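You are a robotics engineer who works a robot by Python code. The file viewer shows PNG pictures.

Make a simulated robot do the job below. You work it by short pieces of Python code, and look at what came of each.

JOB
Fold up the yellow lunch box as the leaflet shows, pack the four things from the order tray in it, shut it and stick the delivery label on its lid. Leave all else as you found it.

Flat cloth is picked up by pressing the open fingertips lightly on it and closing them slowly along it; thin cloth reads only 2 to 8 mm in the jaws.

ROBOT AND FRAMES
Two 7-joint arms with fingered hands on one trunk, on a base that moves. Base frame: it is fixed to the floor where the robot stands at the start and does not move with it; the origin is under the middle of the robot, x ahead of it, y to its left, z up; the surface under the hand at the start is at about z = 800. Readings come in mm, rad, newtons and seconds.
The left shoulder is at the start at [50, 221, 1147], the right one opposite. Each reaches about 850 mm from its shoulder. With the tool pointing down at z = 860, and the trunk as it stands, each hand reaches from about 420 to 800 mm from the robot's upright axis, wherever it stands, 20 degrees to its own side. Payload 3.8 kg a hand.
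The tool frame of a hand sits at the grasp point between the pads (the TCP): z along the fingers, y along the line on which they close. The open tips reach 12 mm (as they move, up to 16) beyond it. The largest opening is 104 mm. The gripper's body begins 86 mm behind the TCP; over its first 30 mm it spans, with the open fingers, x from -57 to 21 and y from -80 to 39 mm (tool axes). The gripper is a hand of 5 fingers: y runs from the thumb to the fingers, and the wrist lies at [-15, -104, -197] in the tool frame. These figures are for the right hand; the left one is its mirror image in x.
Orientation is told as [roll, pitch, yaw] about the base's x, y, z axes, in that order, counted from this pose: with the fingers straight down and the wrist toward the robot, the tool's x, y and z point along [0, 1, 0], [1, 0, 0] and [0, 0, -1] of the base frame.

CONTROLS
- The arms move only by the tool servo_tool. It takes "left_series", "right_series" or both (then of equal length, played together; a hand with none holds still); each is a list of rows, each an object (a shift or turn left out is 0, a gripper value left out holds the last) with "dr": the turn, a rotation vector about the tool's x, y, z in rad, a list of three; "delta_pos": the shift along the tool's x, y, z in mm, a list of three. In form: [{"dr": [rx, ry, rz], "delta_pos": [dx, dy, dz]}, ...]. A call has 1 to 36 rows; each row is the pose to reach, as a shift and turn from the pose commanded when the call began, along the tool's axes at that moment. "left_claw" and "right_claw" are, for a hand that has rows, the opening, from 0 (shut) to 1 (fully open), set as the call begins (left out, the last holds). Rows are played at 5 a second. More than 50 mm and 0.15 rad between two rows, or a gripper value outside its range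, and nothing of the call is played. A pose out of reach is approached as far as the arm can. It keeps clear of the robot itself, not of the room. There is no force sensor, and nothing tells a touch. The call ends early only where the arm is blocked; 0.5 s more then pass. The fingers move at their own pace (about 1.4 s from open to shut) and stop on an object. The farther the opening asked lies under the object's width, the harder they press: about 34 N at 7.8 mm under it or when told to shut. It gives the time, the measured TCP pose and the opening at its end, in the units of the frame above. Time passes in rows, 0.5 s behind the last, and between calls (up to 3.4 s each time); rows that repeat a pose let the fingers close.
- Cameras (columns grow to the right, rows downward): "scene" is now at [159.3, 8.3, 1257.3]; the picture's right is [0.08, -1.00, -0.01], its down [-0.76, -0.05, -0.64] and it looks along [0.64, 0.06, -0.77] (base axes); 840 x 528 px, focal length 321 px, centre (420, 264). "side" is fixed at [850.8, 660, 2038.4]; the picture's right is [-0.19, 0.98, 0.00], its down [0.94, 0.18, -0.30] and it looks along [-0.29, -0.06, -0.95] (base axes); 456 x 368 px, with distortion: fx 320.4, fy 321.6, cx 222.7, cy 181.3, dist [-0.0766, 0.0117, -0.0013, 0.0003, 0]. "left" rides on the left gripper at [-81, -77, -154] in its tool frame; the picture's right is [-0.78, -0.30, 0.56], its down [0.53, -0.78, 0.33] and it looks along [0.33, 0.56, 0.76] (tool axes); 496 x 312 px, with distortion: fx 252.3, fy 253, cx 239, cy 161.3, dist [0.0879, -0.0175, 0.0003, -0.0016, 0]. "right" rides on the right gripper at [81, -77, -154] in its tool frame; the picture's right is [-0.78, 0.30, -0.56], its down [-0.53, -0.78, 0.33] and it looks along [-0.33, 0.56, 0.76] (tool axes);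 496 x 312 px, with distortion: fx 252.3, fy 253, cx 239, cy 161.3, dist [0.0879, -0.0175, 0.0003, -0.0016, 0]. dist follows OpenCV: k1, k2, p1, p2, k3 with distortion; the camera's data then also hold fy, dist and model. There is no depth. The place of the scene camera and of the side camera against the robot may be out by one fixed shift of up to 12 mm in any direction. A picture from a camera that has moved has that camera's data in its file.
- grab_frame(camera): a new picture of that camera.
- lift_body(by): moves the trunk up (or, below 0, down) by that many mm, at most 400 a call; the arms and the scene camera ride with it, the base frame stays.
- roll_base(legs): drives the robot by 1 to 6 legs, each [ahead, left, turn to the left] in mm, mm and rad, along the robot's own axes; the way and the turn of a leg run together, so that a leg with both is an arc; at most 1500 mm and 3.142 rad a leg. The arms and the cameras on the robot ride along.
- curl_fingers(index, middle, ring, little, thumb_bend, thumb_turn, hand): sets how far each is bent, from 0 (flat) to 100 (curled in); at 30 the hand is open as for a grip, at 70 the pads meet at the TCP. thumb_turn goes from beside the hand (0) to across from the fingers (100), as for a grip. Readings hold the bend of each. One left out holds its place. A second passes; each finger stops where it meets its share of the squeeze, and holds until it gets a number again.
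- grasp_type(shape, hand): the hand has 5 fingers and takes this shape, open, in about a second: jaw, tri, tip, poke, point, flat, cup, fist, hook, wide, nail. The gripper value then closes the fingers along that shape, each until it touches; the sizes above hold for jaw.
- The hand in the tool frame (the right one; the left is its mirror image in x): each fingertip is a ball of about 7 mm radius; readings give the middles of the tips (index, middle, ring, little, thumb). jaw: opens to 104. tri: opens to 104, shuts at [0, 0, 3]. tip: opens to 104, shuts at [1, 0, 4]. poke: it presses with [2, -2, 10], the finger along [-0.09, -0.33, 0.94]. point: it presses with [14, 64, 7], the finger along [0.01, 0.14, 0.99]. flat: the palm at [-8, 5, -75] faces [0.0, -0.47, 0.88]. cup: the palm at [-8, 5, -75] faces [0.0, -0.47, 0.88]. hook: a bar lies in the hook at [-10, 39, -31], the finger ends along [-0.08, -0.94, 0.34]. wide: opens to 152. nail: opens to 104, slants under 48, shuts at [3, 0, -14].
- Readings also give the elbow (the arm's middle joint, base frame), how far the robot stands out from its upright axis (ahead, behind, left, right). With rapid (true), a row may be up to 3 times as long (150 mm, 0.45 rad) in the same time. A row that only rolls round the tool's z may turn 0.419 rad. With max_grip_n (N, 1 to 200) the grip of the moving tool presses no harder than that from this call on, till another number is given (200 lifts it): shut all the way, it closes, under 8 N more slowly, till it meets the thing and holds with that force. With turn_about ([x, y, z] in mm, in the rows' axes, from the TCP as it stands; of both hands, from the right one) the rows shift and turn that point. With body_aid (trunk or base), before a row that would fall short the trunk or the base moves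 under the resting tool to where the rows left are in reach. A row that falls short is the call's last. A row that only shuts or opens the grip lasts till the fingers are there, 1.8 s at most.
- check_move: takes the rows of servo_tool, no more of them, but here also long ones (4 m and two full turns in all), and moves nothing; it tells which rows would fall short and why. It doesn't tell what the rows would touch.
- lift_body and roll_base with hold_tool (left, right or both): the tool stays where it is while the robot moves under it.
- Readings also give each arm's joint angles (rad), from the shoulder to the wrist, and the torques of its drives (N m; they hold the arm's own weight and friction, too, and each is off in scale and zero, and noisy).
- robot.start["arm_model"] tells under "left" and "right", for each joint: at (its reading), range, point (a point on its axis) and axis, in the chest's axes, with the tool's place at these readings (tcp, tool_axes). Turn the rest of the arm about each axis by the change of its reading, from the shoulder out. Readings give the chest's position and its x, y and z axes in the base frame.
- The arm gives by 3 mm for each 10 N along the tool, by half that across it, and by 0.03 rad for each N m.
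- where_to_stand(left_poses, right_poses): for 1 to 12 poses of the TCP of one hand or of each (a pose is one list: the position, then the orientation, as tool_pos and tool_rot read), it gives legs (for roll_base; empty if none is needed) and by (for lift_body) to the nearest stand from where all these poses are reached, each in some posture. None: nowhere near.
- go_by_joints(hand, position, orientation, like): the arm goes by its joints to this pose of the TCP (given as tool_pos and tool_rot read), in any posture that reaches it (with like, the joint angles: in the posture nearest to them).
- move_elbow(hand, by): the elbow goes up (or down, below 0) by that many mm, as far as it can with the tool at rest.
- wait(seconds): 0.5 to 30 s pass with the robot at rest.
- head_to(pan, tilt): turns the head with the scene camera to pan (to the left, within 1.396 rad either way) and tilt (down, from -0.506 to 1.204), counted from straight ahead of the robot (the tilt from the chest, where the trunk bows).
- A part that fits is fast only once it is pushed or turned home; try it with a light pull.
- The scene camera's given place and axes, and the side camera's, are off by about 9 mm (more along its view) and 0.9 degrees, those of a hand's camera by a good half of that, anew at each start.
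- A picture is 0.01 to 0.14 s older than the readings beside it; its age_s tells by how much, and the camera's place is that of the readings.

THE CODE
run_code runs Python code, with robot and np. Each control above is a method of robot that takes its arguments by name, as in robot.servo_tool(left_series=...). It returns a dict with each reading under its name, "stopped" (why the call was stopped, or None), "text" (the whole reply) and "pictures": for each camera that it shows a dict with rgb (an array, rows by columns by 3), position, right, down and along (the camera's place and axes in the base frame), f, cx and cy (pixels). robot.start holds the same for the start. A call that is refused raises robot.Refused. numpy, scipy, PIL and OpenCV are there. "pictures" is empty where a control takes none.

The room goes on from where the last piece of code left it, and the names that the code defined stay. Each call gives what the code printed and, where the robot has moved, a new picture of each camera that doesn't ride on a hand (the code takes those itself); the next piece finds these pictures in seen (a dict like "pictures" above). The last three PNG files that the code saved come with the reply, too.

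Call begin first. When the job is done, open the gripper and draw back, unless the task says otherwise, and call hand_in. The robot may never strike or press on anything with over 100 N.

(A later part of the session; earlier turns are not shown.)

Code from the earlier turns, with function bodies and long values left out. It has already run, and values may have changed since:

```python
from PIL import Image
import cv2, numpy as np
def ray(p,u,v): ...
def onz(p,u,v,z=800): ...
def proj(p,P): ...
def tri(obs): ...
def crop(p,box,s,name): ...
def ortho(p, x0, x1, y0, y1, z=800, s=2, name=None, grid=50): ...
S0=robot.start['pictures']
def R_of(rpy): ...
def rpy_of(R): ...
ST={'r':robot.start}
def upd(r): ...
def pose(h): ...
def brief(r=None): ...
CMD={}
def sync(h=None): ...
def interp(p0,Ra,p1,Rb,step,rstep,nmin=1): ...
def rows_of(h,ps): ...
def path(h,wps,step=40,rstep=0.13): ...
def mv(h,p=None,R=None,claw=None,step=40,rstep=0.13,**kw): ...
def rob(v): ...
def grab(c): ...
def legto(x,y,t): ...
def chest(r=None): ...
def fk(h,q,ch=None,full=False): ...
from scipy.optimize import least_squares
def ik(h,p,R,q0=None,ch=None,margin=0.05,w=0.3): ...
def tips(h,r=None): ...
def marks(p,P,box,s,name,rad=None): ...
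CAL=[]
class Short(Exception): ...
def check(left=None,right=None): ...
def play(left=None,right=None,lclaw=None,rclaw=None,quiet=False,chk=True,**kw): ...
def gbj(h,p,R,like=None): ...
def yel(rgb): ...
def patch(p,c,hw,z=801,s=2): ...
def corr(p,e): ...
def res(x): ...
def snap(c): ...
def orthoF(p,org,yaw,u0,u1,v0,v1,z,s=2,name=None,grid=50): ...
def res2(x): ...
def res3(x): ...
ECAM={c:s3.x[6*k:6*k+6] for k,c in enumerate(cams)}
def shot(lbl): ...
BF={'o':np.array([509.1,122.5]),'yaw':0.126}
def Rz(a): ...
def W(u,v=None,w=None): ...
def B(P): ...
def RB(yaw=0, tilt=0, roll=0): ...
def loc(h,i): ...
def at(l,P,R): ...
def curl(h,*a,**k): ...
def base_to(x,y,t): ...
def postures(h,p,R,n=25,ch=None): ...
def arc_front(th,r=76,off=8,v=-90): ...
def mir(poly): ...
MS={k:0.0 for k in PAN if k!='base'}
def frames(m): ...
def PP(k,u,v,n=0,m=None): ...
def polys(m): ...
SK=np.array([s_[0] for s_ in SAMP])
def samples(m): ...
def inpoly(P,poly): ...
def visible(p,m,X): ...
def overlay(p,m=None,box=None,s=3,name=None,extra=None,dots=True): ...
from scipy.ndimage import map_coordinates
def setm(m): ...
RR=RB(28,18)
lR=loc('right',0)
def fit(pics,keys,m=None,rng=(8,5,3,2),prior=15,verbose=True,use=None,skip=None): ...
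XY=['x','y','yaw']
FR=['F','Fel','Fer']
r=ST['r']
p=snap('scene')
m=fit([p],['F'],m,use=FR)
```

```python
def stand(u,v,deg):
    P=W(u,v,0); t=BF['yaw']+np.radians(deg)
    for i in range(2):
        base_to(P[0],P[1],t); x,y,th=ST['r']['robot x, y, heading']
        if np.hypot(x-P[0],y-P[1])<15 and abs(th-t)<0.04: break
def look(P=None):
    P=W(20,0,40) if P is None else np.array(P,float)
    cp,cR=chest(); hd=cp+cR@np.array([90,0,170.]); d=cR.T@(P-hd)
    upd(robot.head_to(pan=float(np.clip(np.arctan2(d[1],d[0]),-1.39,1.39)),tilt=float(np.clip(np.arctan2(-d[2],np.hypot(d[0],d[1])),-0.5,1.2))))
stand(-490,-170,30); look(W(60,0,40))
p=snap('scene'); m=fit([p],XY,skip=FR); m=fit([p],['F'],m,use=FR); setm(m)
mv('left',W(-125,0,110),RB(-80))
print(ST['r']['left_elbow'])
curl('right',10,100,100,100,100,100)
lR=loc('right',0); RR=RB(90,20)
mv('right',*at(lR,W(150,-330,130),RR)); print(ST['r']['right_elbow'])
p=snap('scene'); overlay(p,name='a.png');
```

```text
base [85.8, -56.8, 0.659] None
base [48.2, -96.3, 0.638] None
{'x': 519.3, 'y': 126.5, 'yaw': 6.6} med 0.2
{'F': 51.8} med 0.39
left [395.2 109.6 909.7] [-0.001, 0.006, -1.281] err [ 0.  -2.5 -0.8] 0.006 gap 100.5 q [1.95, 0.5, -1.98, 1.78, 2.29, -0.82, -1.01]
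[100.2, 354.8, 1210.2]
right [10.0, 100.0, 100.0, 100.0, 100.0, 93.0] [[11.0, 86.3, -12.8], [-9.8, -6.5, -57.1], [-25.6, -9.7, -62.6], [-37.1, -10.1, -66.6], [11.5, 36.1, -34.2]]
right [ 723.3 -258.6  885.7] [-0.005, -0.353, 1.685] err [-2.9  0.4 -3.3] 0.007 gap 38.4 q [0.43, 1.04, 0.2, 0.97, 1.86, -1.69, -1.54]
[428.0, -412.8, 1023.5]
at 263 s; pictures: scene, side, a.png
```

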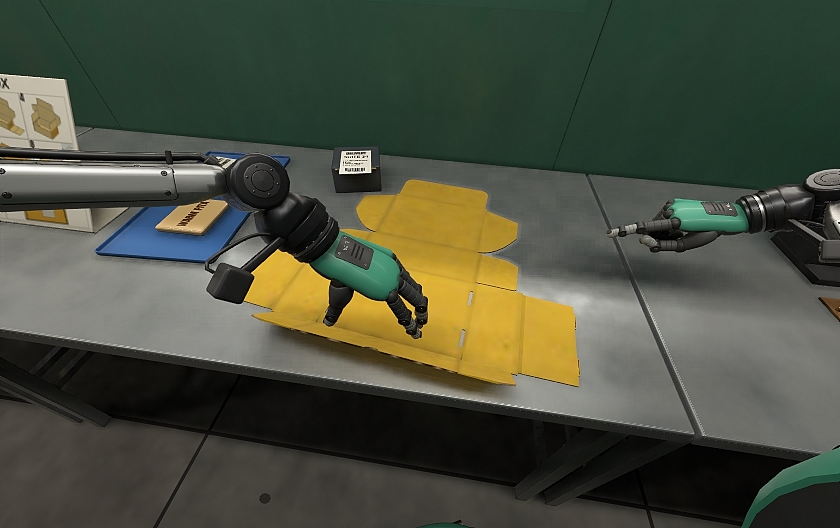

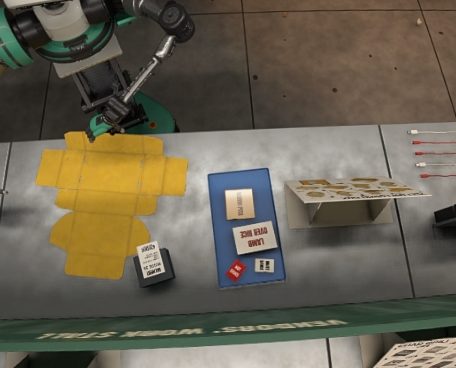

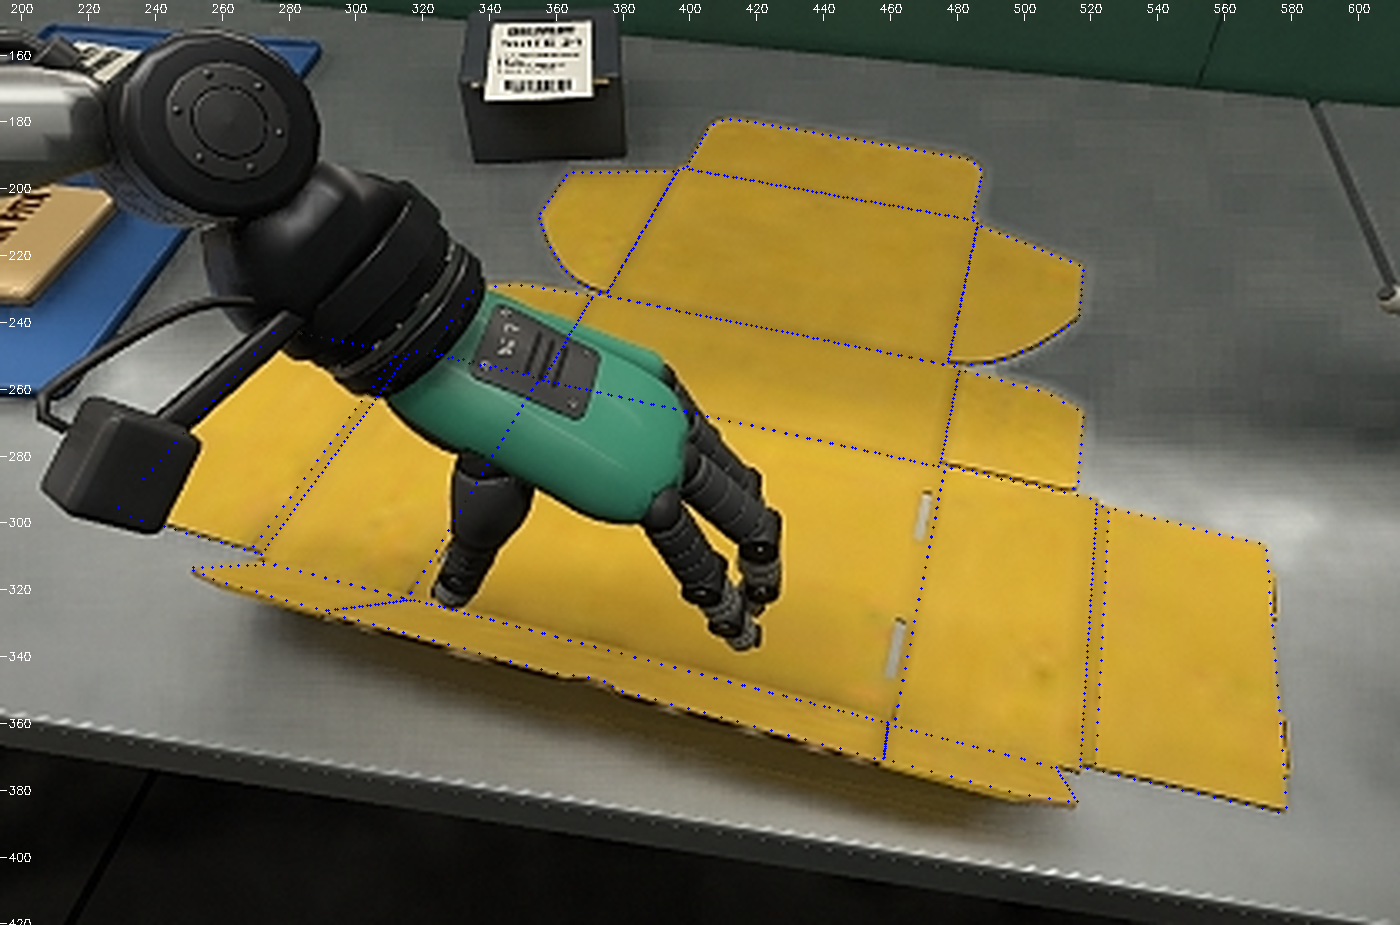

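```python
s0=corr(S0['scene'],ECAM['scene'])
for q in [(700,167),(665,140),(709,177),(822,266)]: print(q,onz(s0,*q,800),B(onz(s0,*q,800)))
ph=corr(CAL[14],ECAM['scene']); print('board top',tri([(s0,738,25),(ph,764,72)]))
print('arm pts',np.array(fk('right',ST['r']['right_joint angles'],full=True)[2])[3:])
mv('right',*at(lR,W(150,-270,90),RR))
def arc_in(th,r=62,off=8.5):
    t=np.radians(th); return W(-85.5-r*np.cos(t)+off*np.sin(t)+3,0,r*np.sin(t)+off*np.cos(t)+1.5+2)
mv('left',arc_in(58),RB(-87),step=20)
play(left=path('left',[arc_in(t) for t in range(55,9,-5)],step=8))
p=snap('scene'); overlay(p,dict(MS,ry=-20,z=802+85*np.sin(np.radians(20)),F=30),name='a.png',dots=False);
```

```text
(700, 167) [ 892.7 -628.3  800. ] [ 283.9 -792.8   -0.5]
(665, 140) [1019.7 -596.   800. ] [ 413.8 -775.4   -0.5]
(709, 177) [ 851.2 -629.6  800. ] [ 242.4 -789.3   -0.5]
(822, 266) [ 579.1 -696.7  800. ] [ -35.6 -824.5   -0.5]
board top (array([ 1798.5, -1152.1,   872.5]), [2.7, 2.7])
arm pts [[ 427.5 -411.9 1021.9]
 [ 534.4 -431.  1012.6]
 [ 756.4 -424.4 1033.7]
 [ 751.4 -378.5 1003.9]]
right [ 718.5 -202.   847.6] [-0.003, -0.351, 1.684] err [-0.7 -2.6 -1.4] 0.005 gap 38.4 q [0.41, 0.93, 0.15, 1.07, 1.8, -1.57, -1.49]
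left [409.4 111.5 860.7] [0.0, 0.005, -1.403] err [-2.5 -2.5 -0.4] 0.005 gap 100.5 q [1.8, 0.42, -1.95, 1.62, 2.27, -0.89, -1.19]
left [377.3 111.1 822.6] [0.002, 0.004, -1.402] err [-0.9  1.  -0.5] 0.005 gap 97.7 q [1.78, 0.48, -2.03, 1.73, 2.23, -0.78, -1.2]
at 268 s; pictures: scene, side, a.png
```

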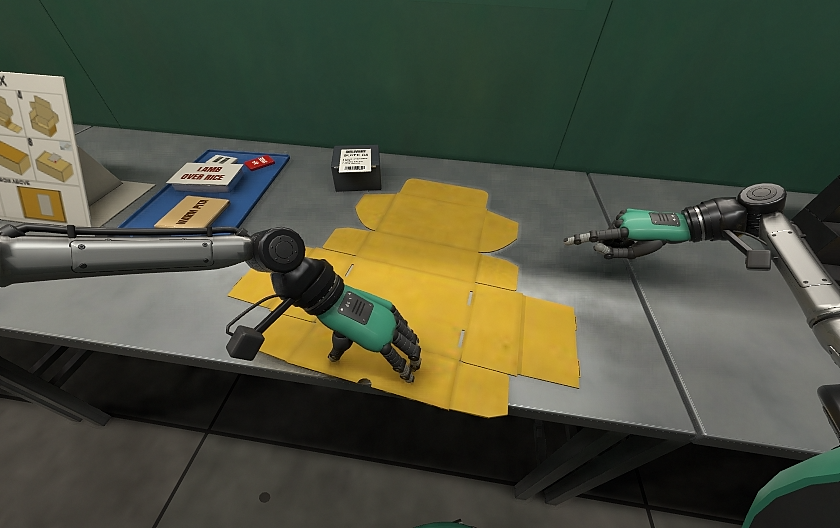

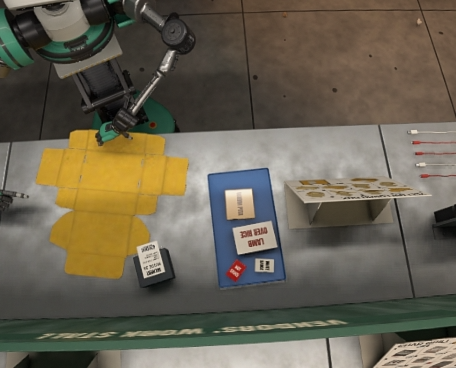

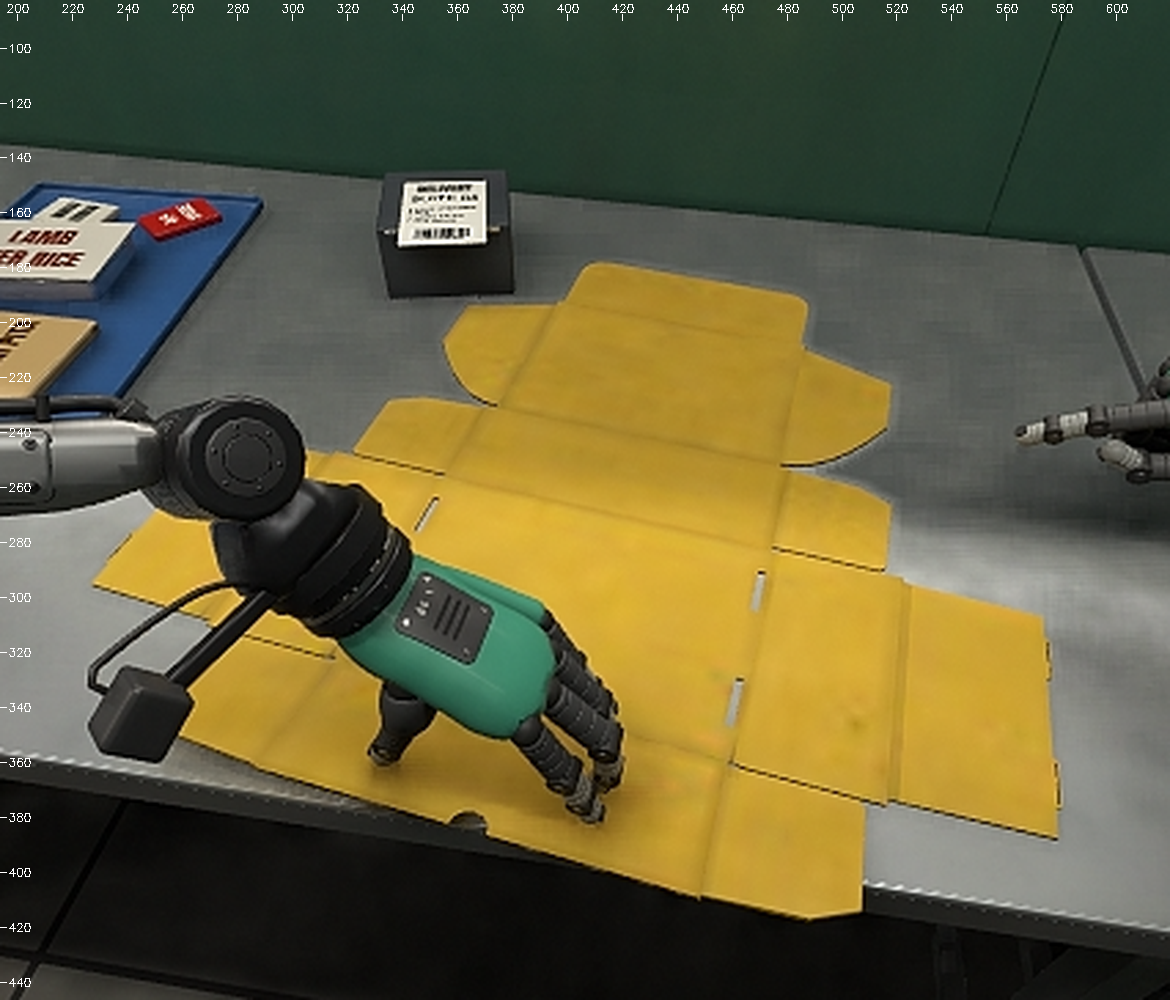

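```python
print(ST['r']['left_joint torques'])
play(left=path('left',[arc_in(t) for t in range(15,66,10)]+[W(-110,0,110)],step=12))
print(ST['r']['left_joint torques'])
p=snap('scene'); m=fit([p],XY,skip=FR); m=fit([p],['F'],dict(m,F=35),use=FR,rng=(15,8,4,2)); setm(m); overlay(p,name='a.png');
```

```text
[11.23, -0.01, 4.04, 0.29, 0.23, 0.08, 0.0]
left [409.1 113.9 910.6] [0.004, 0.006, -1.402] err [-1.   0.1  0.1] 0.007 gap 96.8 q [1.9, 0.45, -1.92, 1.66, 2.33, -0.94, -1.15]
[12.06, -0.05, 5.16, -1.85, 0.51, 0.29, -0.06]
{'x': 516.4, 'y': 127.0, 'yaw': 6.3} med 0.06
{'F': 22.9} med 0.24
at 271 s; pictures: scene, side, a.png
```

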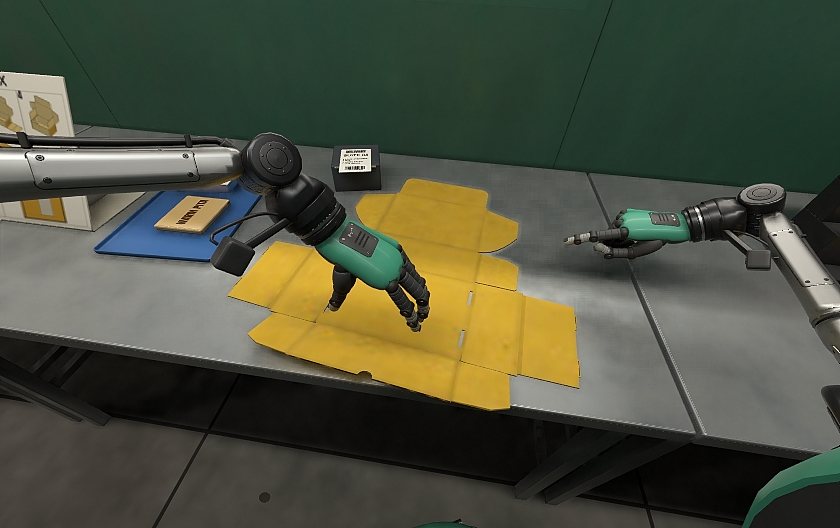

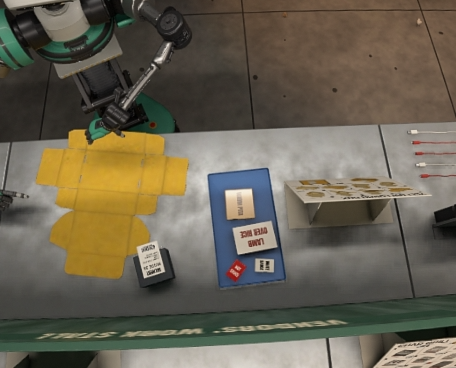

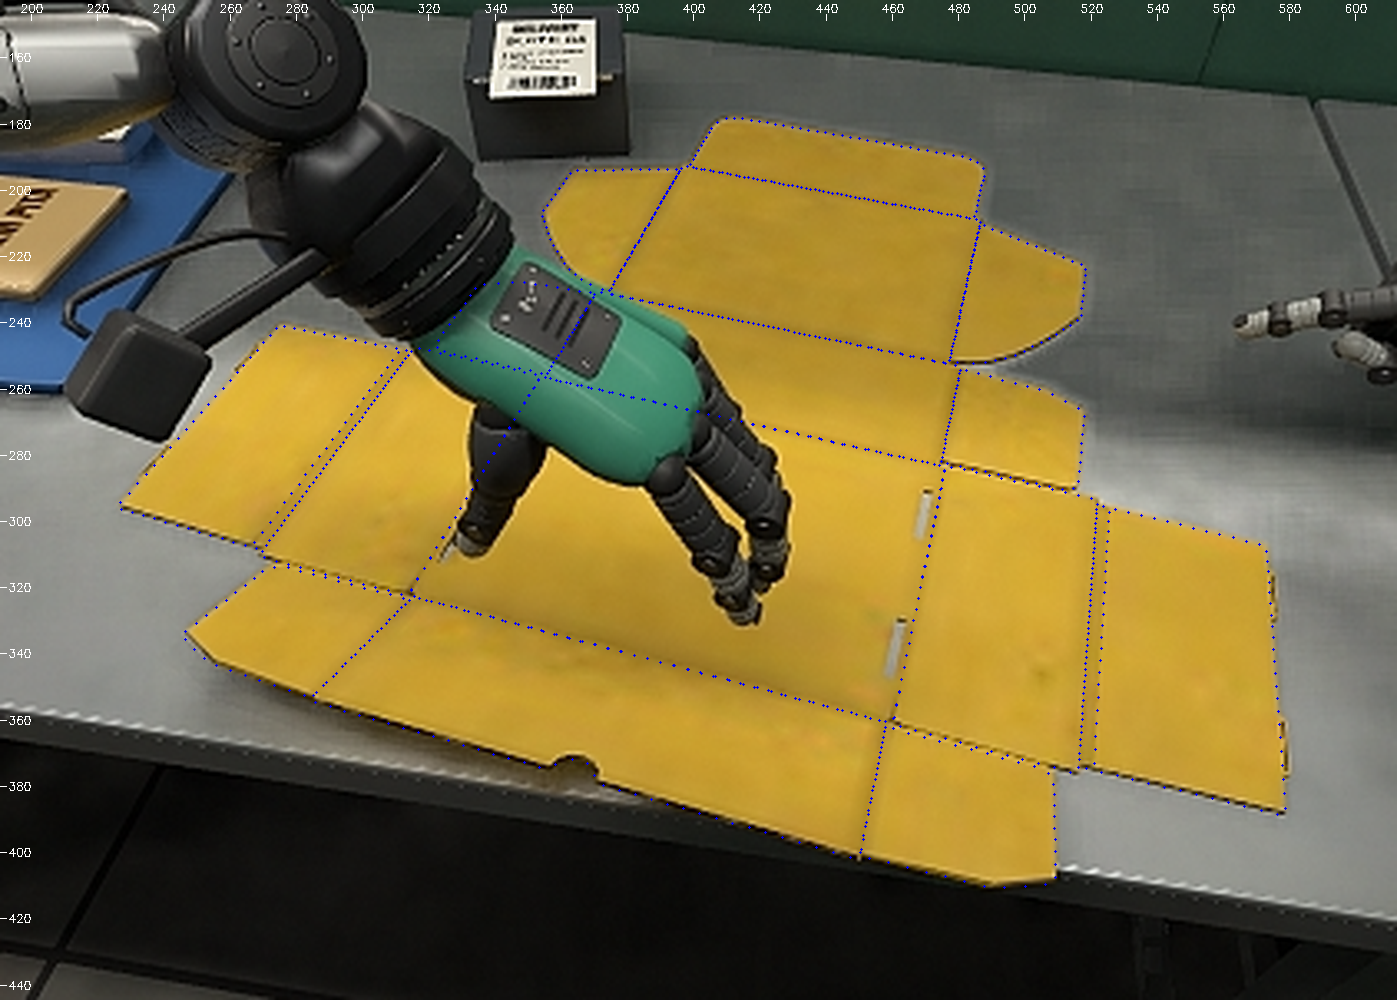

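```python
mv('right',*at(lR,W(150,-250,200),RB(40,5)))
upd(robot.grasp_type(shape='nail',hand='right'))
play(right=[CMD['right']]*4,rclaw=0.42)
print(ST['r']['right_fingertips'])
curl('right',thumb_bend=0,thumb_turn=0)
stand(-475,-110,25); look(W(150,-50,40))
p=snap('scene'); m=fit([p],XY,skip=FR); setm(m)
lR=loc('right',0); RR=RB(-19)
mv('right',*at(lR,W(342,-148,60),RR)); print(ST['r']['right_elbow'])
mv('left',W(38,20,40),RB(-80),claw=1.0); print(ST['r']['left_elbow'])
p=snap('scene'); overlay(p,name='a.png',extra=tips('right'));
q=snap('right'); overlay(q,box=(0,0,496,312),s=2.5,name='b.png',extra=tips('right'));
```

```text
right [ 641.3 -175.6  981.5] [-0.003, -0.095, 0.804] err [-1.1 -1.8  1.3] 0.010 gap 38.4 q [-0.27, 1.04, 0.75, 2.16, 1.25, -1.31, 0.05]
right [ 642.2 -175.8  979.3] [-0.002, -0.094, 0.806] err [-0.2 -2.  -0.9] 0.008 gap 43.4 q [-0.27, 1.04, 0.75, 2.15, 1.25, -1.31, 0.04]
[[1.0, 28.2, -13.9], [-9.3, -4.1, -47.4], [-25.1, -6.4, -54.8], [-36.4, -8.2, -61.3], [0.1, -29.7, -15.1]]
right [63.0, 93.0, 95.0, 96.0, 0.0, 1.0] [[1.0, 28.2, -13.9], [-9.3, -4.1, -47.4], [-25.1, -6.4, -54.8], [-36.4, -8.2, -61.3], [107.2, -46.6, -89.4]]
base [61.2, -36.5, 0.541] None
{'x': 515.7, 'y': 127.0, 'yaw': 6.3} med 0.21
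right [843.8  19.3 849. ] [0.002, 0.003, -0.22] err [-0.1 -3.2  2.2] 0.004 gap 135.3 q [1.1, 0.44, -0.58, 0.96, 0.21, -1.34, 0.95]
[474.2, -171.8, 1013.7]
left [548.4 150.1 840.2] [0.001, 0.002, -1.287] err [-2.9 -0.9 -0.3] 0.002 gap 96.8 q [1.68, 0.15, -1.9, 1.08, 2.33, -0.94, -1.21]
[229.5, 341.8, 1132.7]
at 293 s; pictures: scene, side, a.png, b.png
```

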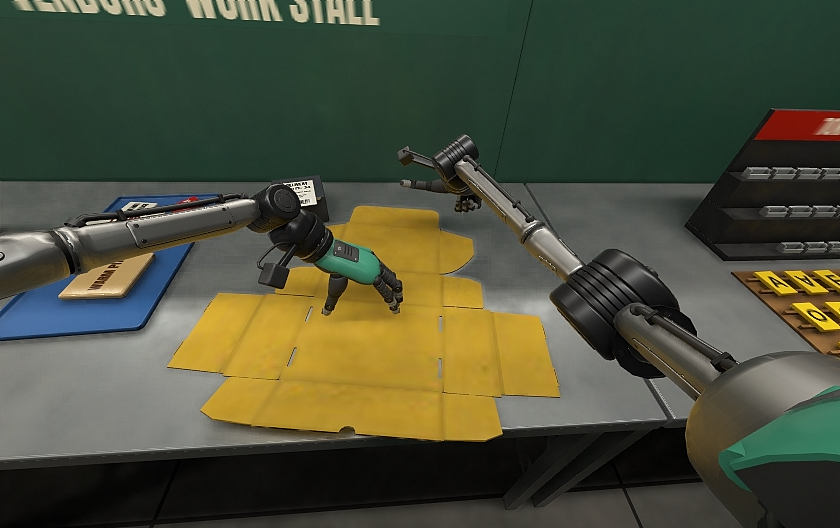

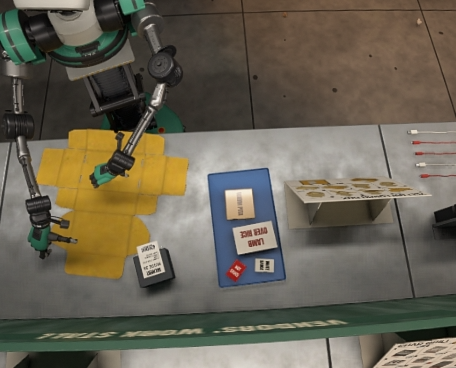

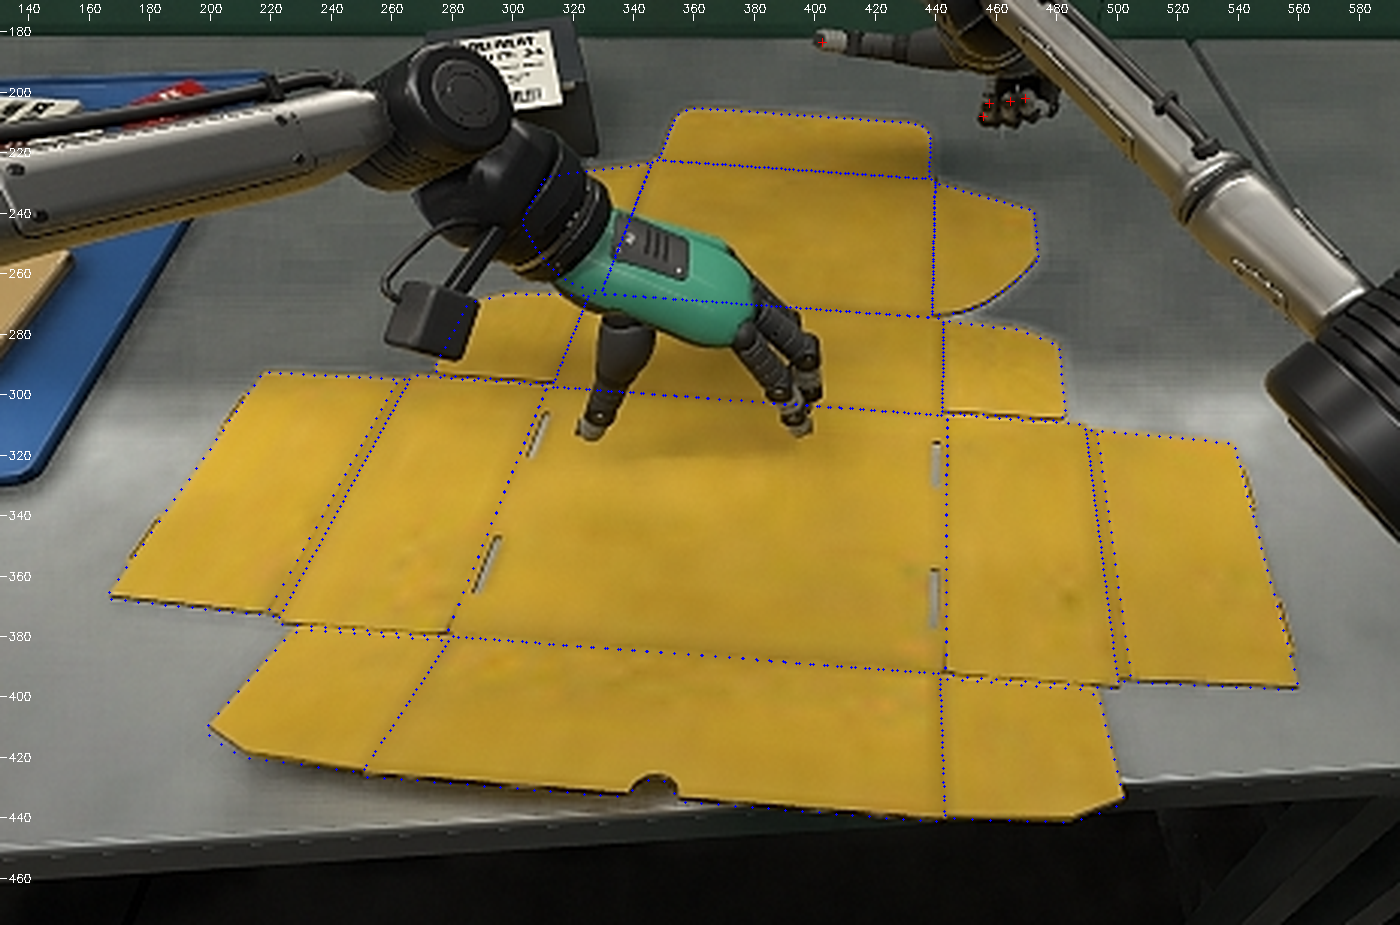

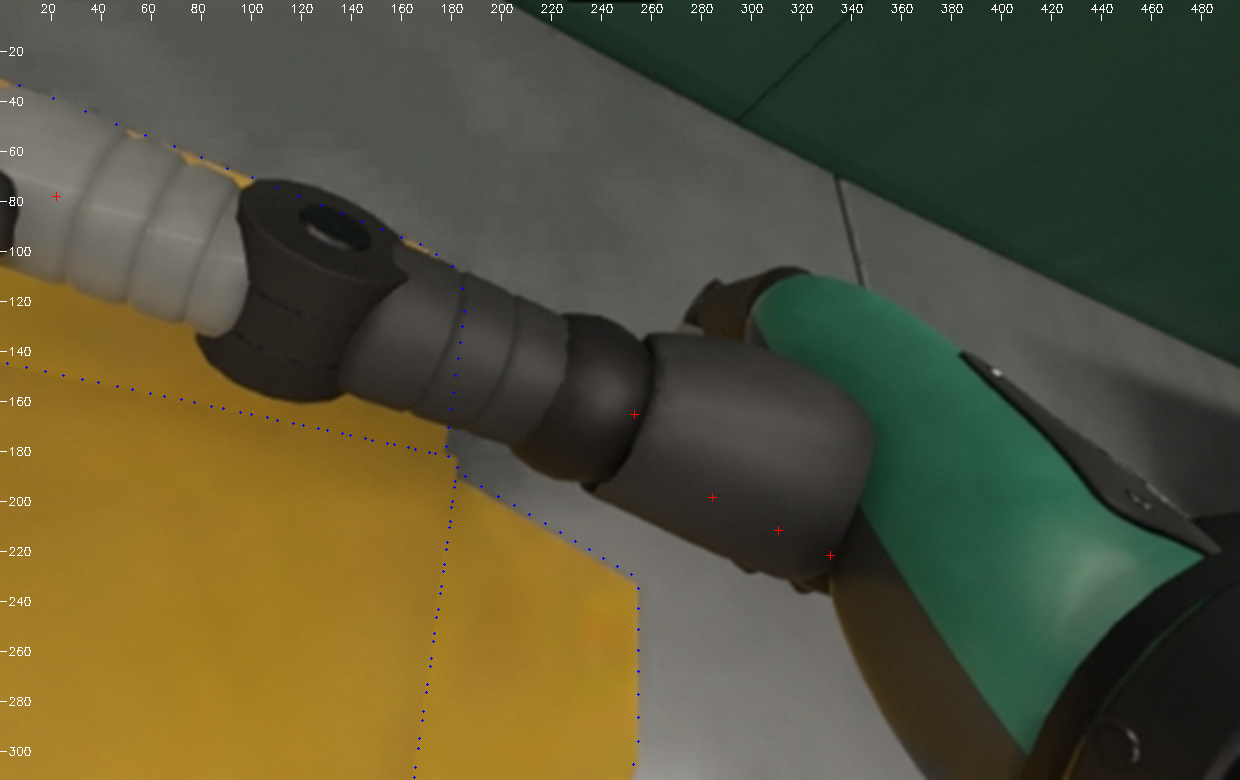

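```python
curl('right',thumb_bend=0,thumb_turn=75)
mv('left',W(38,20,14),step=10,quiet=True); mv('left',W(38,20,6),step=10); print(B(tips('left'))[:,2],ST['r']['left_joint torques'])
lR=loc('right',0)
for w in (20,11,8,6,4):
    r=mv('right',*at(lR,W(339,-145,w),RR),step=15,quiet=True); print(w,B(tips('right')[0]),loc('right',0),r['right_joint torques'])
q=snap('right'); a=overlay(q,box=(150,90,350,250),s=4,extra=tips('right'))
play(right=path('right',[at(lR,W(314,-136.5,4),RR)],step=3)); r=ST['r']; print(B(tips('right')[0]),loc('right',0),r['right_joint torques'])
q=snap('right'); b=overlay(q,box=(150,90,350,250),s=4,extra=tips('right')); Image.fromarray(np.hstack([a,b])).save('b.png')
p=snap('scene'); overlay(p,name='a.png');
```

```text
right [63.0, 93.0, 95.0, 96.0, 1.0, 72.0] [[1.3, 28.4, -13.7], [-9.3, -4.1, -47.4], [-25.1, -6.4, -54.8], [-36.4, -8.2, -61.3], [39.2, -78.5, -14.2]]
left [551.8 150.5 812.7] [0.005, -0.018, -1.287] err [ 0.5 -0.5  6.2] 0.019 gap 95.8 q [1.62, 0.12, -1.91, 1.02, 2.36, -0.92, -1.28]
[10.1 10.3 12.6 31.6  9. ] [9.34, -1.51, 1.16, -0.81, -0.76, 0.22, -0.09]
20 [ 338.9 -147.7   22. ] [  1.3  28.4 -13.7] [16.62, 2.82, 3.34, 5.62, -0.33, 0.2, 0.09]
11 [ 337.8 -146.6   13.5] [  1.3  28.4 -13.7] [16.65, 2.97, 3.22, 5.73, -0.32, 0.3, 0.05]
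8 [ 339.3 -147.2   10.1] [  1.3  28.4 -13.7] [16.31, 2.78, 2.98, 5.43, -0.36, 0.17, 0.08]
6 [ 339.6 -147.7    8. ] [  1.3  28.4 -13.7] [16.61, 2.04, 3.0, 4.85, -0.29, 0.15, -0.04]
4 [ 339.6 -147.9    6.4] [  1.3  28.4 -13.7] [15.22, 2.42, 2.74, 5.17, -0.04, 0.26, 0.07]
right [818.   29.9 794.7] [0.008, -0.007, -0.221] err [ 3.2 -1.   3.9] 0.011 gap 114.2 q [0.98, 0.42, -0.59, 1.02, 0.15, -1.29, 1.05]
[ 324.9 -142.2    7.7] [ -0.2  37.4 -13.2] [10.04, -0.2, 1.65, 4.11, 1.57, -1.45, -0.13]
at 310 s; pictures: scene, side, b.png, a.png
```

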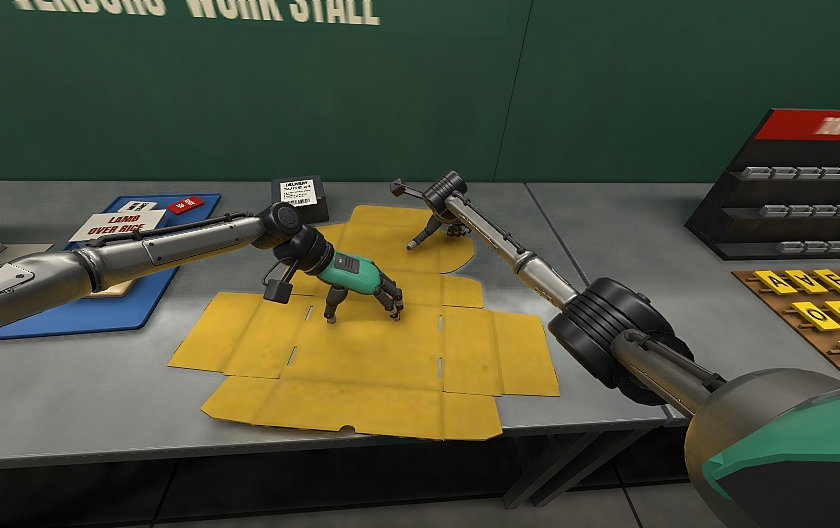

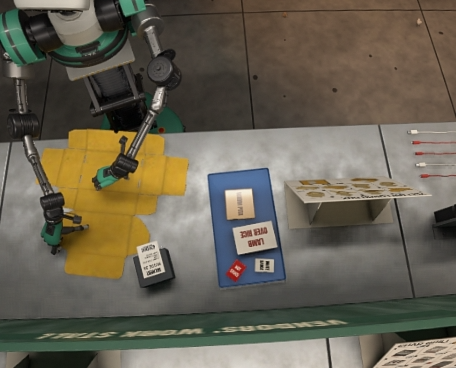

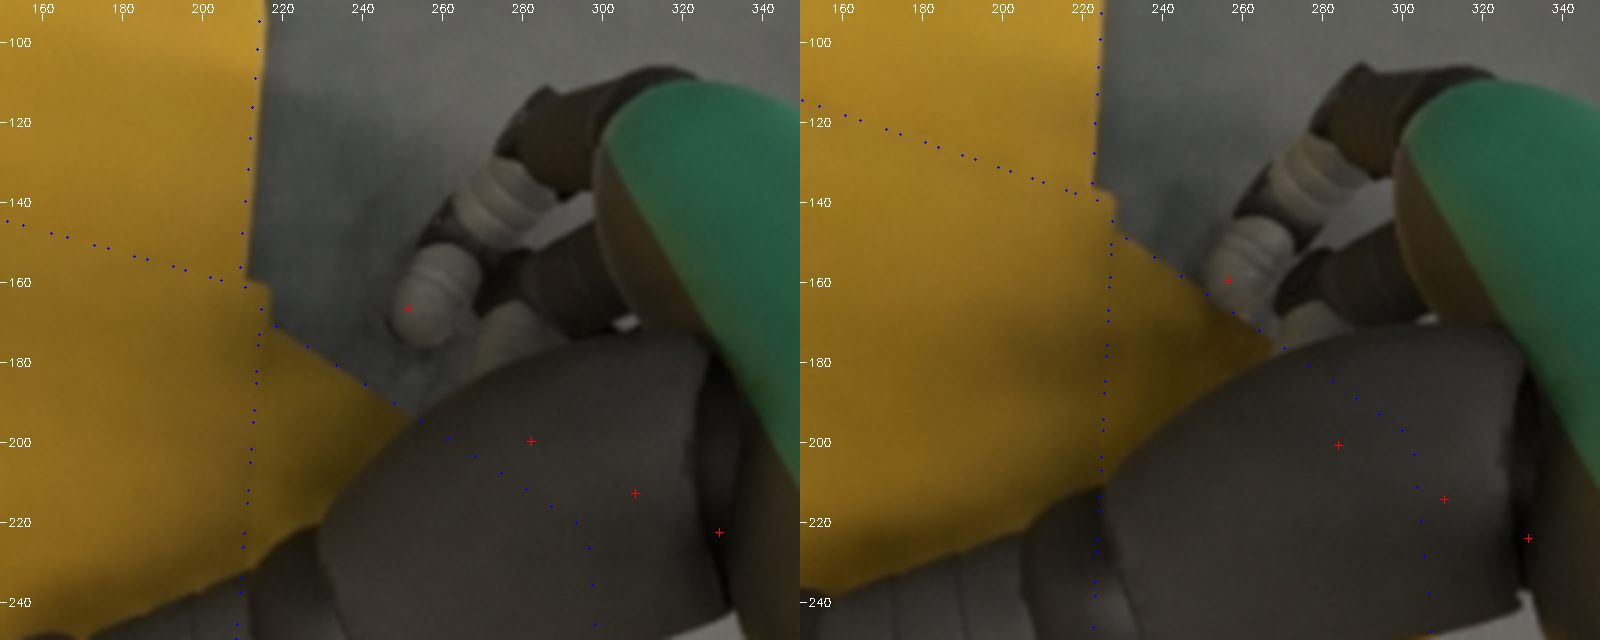

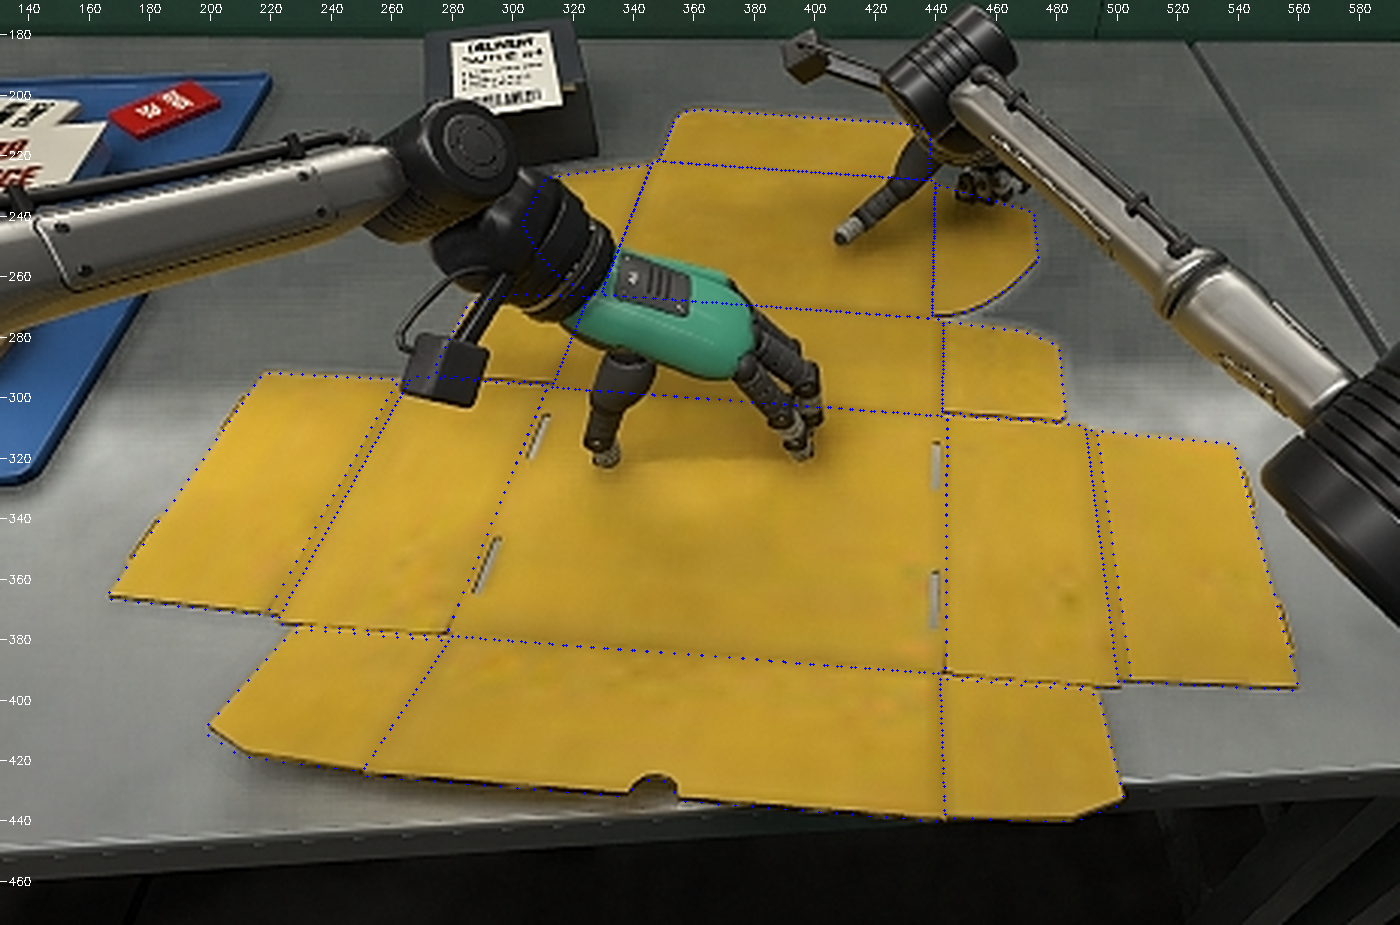

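```python
curl('right',thumb_bend=0,thumb_turn=45)
r=ST['r']; print(B(tips('right')[0]),loc('right',0),r['right_joint torques'])
q=snap('right'); a=overlay(q,box=(150,90,350,250),s=4,extra=tips('right'),dots=False)
q2=snap('left'); overlay(q2,box=(0,0,496,312),s=3,extra=tips('right'),name='c.png',dots=False)
Image.fromarray(a).save('b.png')
```

```text
right [53.0, 93.0, 95.0, 96.0, 0.0, 44.0] [[-0.2, 37.4, -13.2], [-9.3, -4.1, -47.4], [-25.1, -6.4, -54.8], [-36.4, -8.2, -61.3], [77.1, -71.9, -36.1]]
[ 324.8 -142.3    7.8] [ -0.2  37.4 -13.2] [11.09, -0.56, 1.82, 4.3, 1.44, -1.18, -0.09]
at 315 s; pictures: scene, side, c.png, b.png
```

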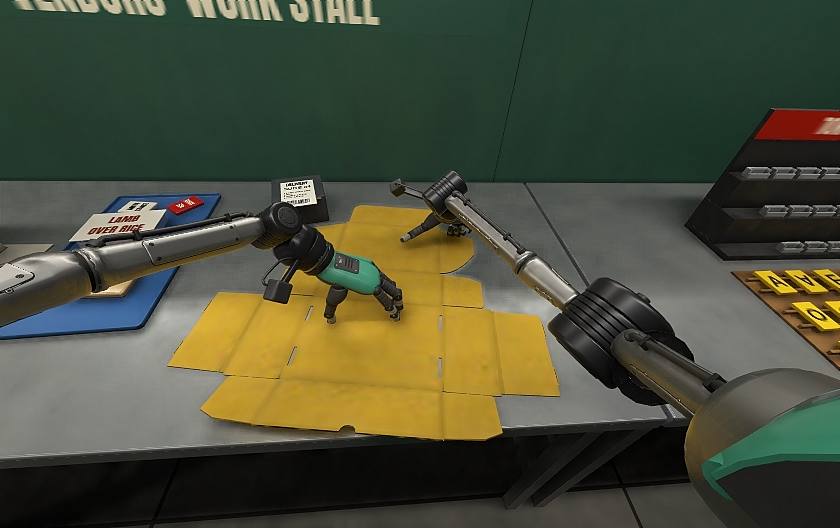

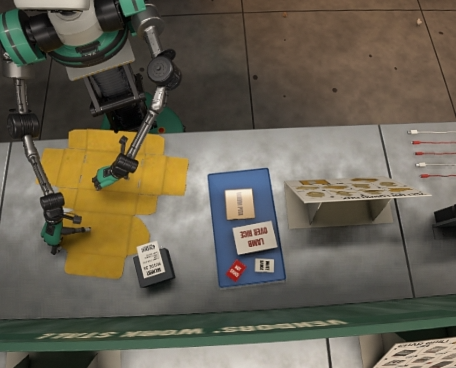

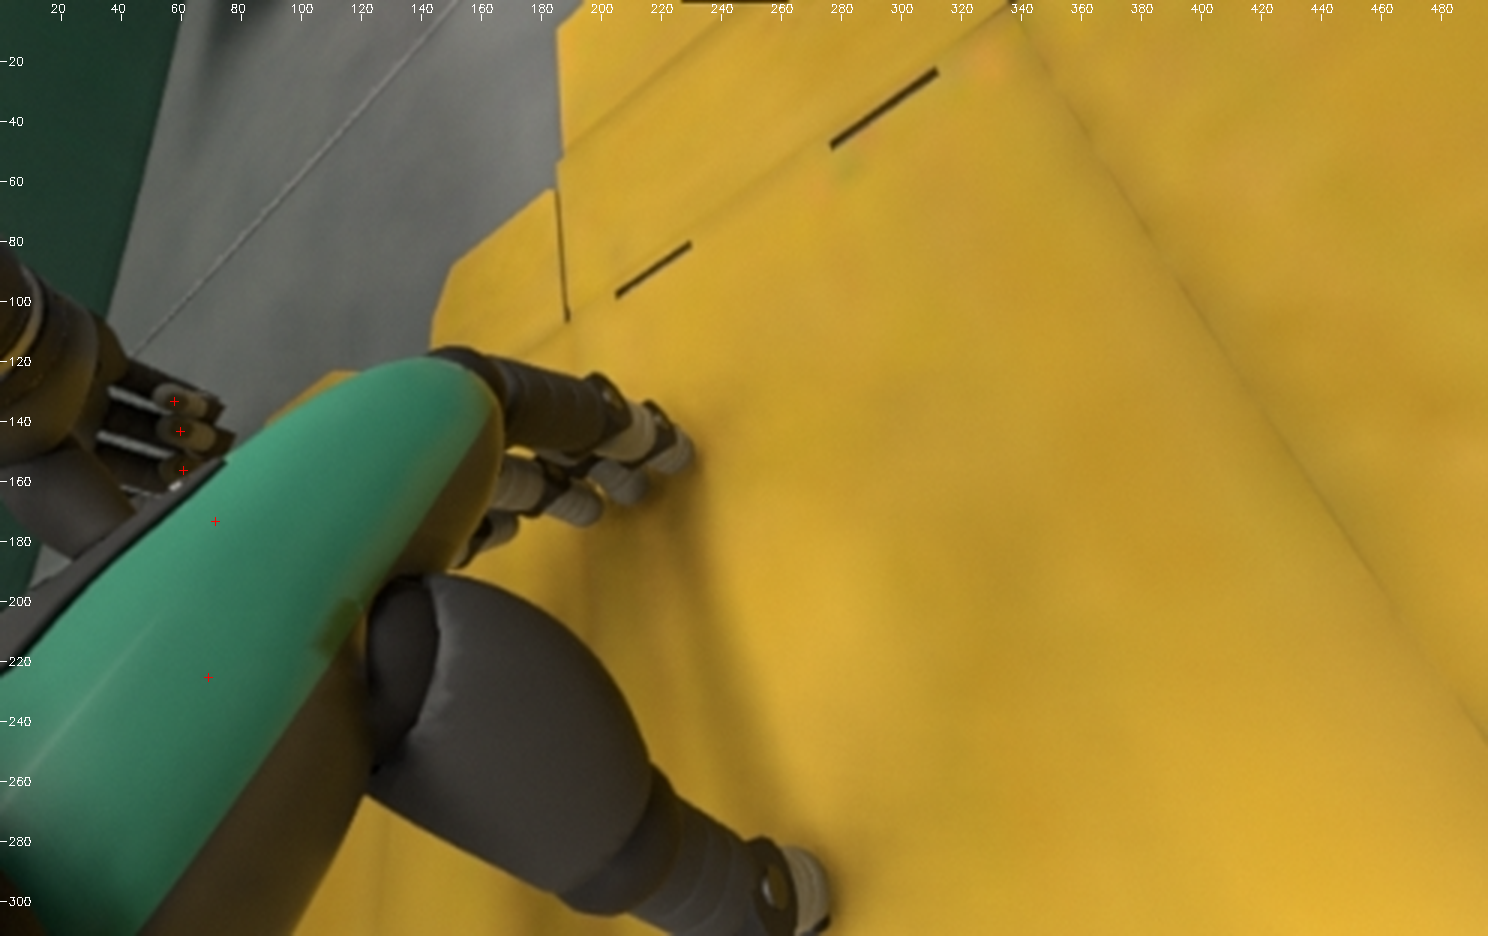

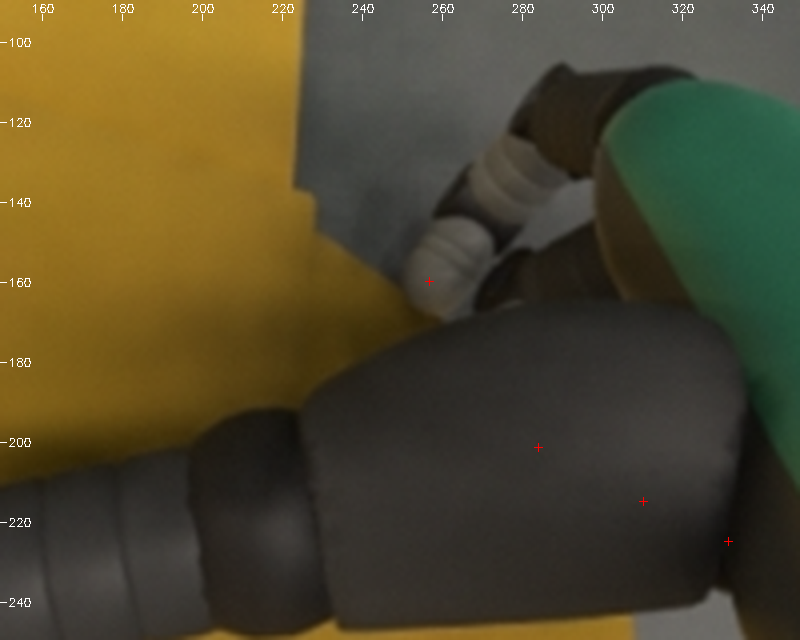

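```python
play(right=path('right',[at(lR,W(317,-138,30),RR)],step=5)); r=ST['r']; print(B(tips('right')[0]),loc('right',0),r['right_joint torques'])
q=snap('right'); a=overlay(q,box=(100,40,380,280),s=4,extra=tips('right'),name='b.png')
p=snap('scene'); overlay(p,name='a.png');
```

```text
right [818.3  26.5 817.1] [0.004, 0.0, -0.225] err [ 0.3 -3.2  0.3] 0.005 gap 117.4 q [1.01, 0.45, -0.61, 1.05, 0.19, -1.35, 1.03]
[ 321.4 -144.1   28.1] [  0.2  33.5 -11.5] [16.05, 1.22, 3.47, 5.87, 0.36, -0.09, 0.01]
at 320 s; pictures: scene, side, b.png, a.png
```

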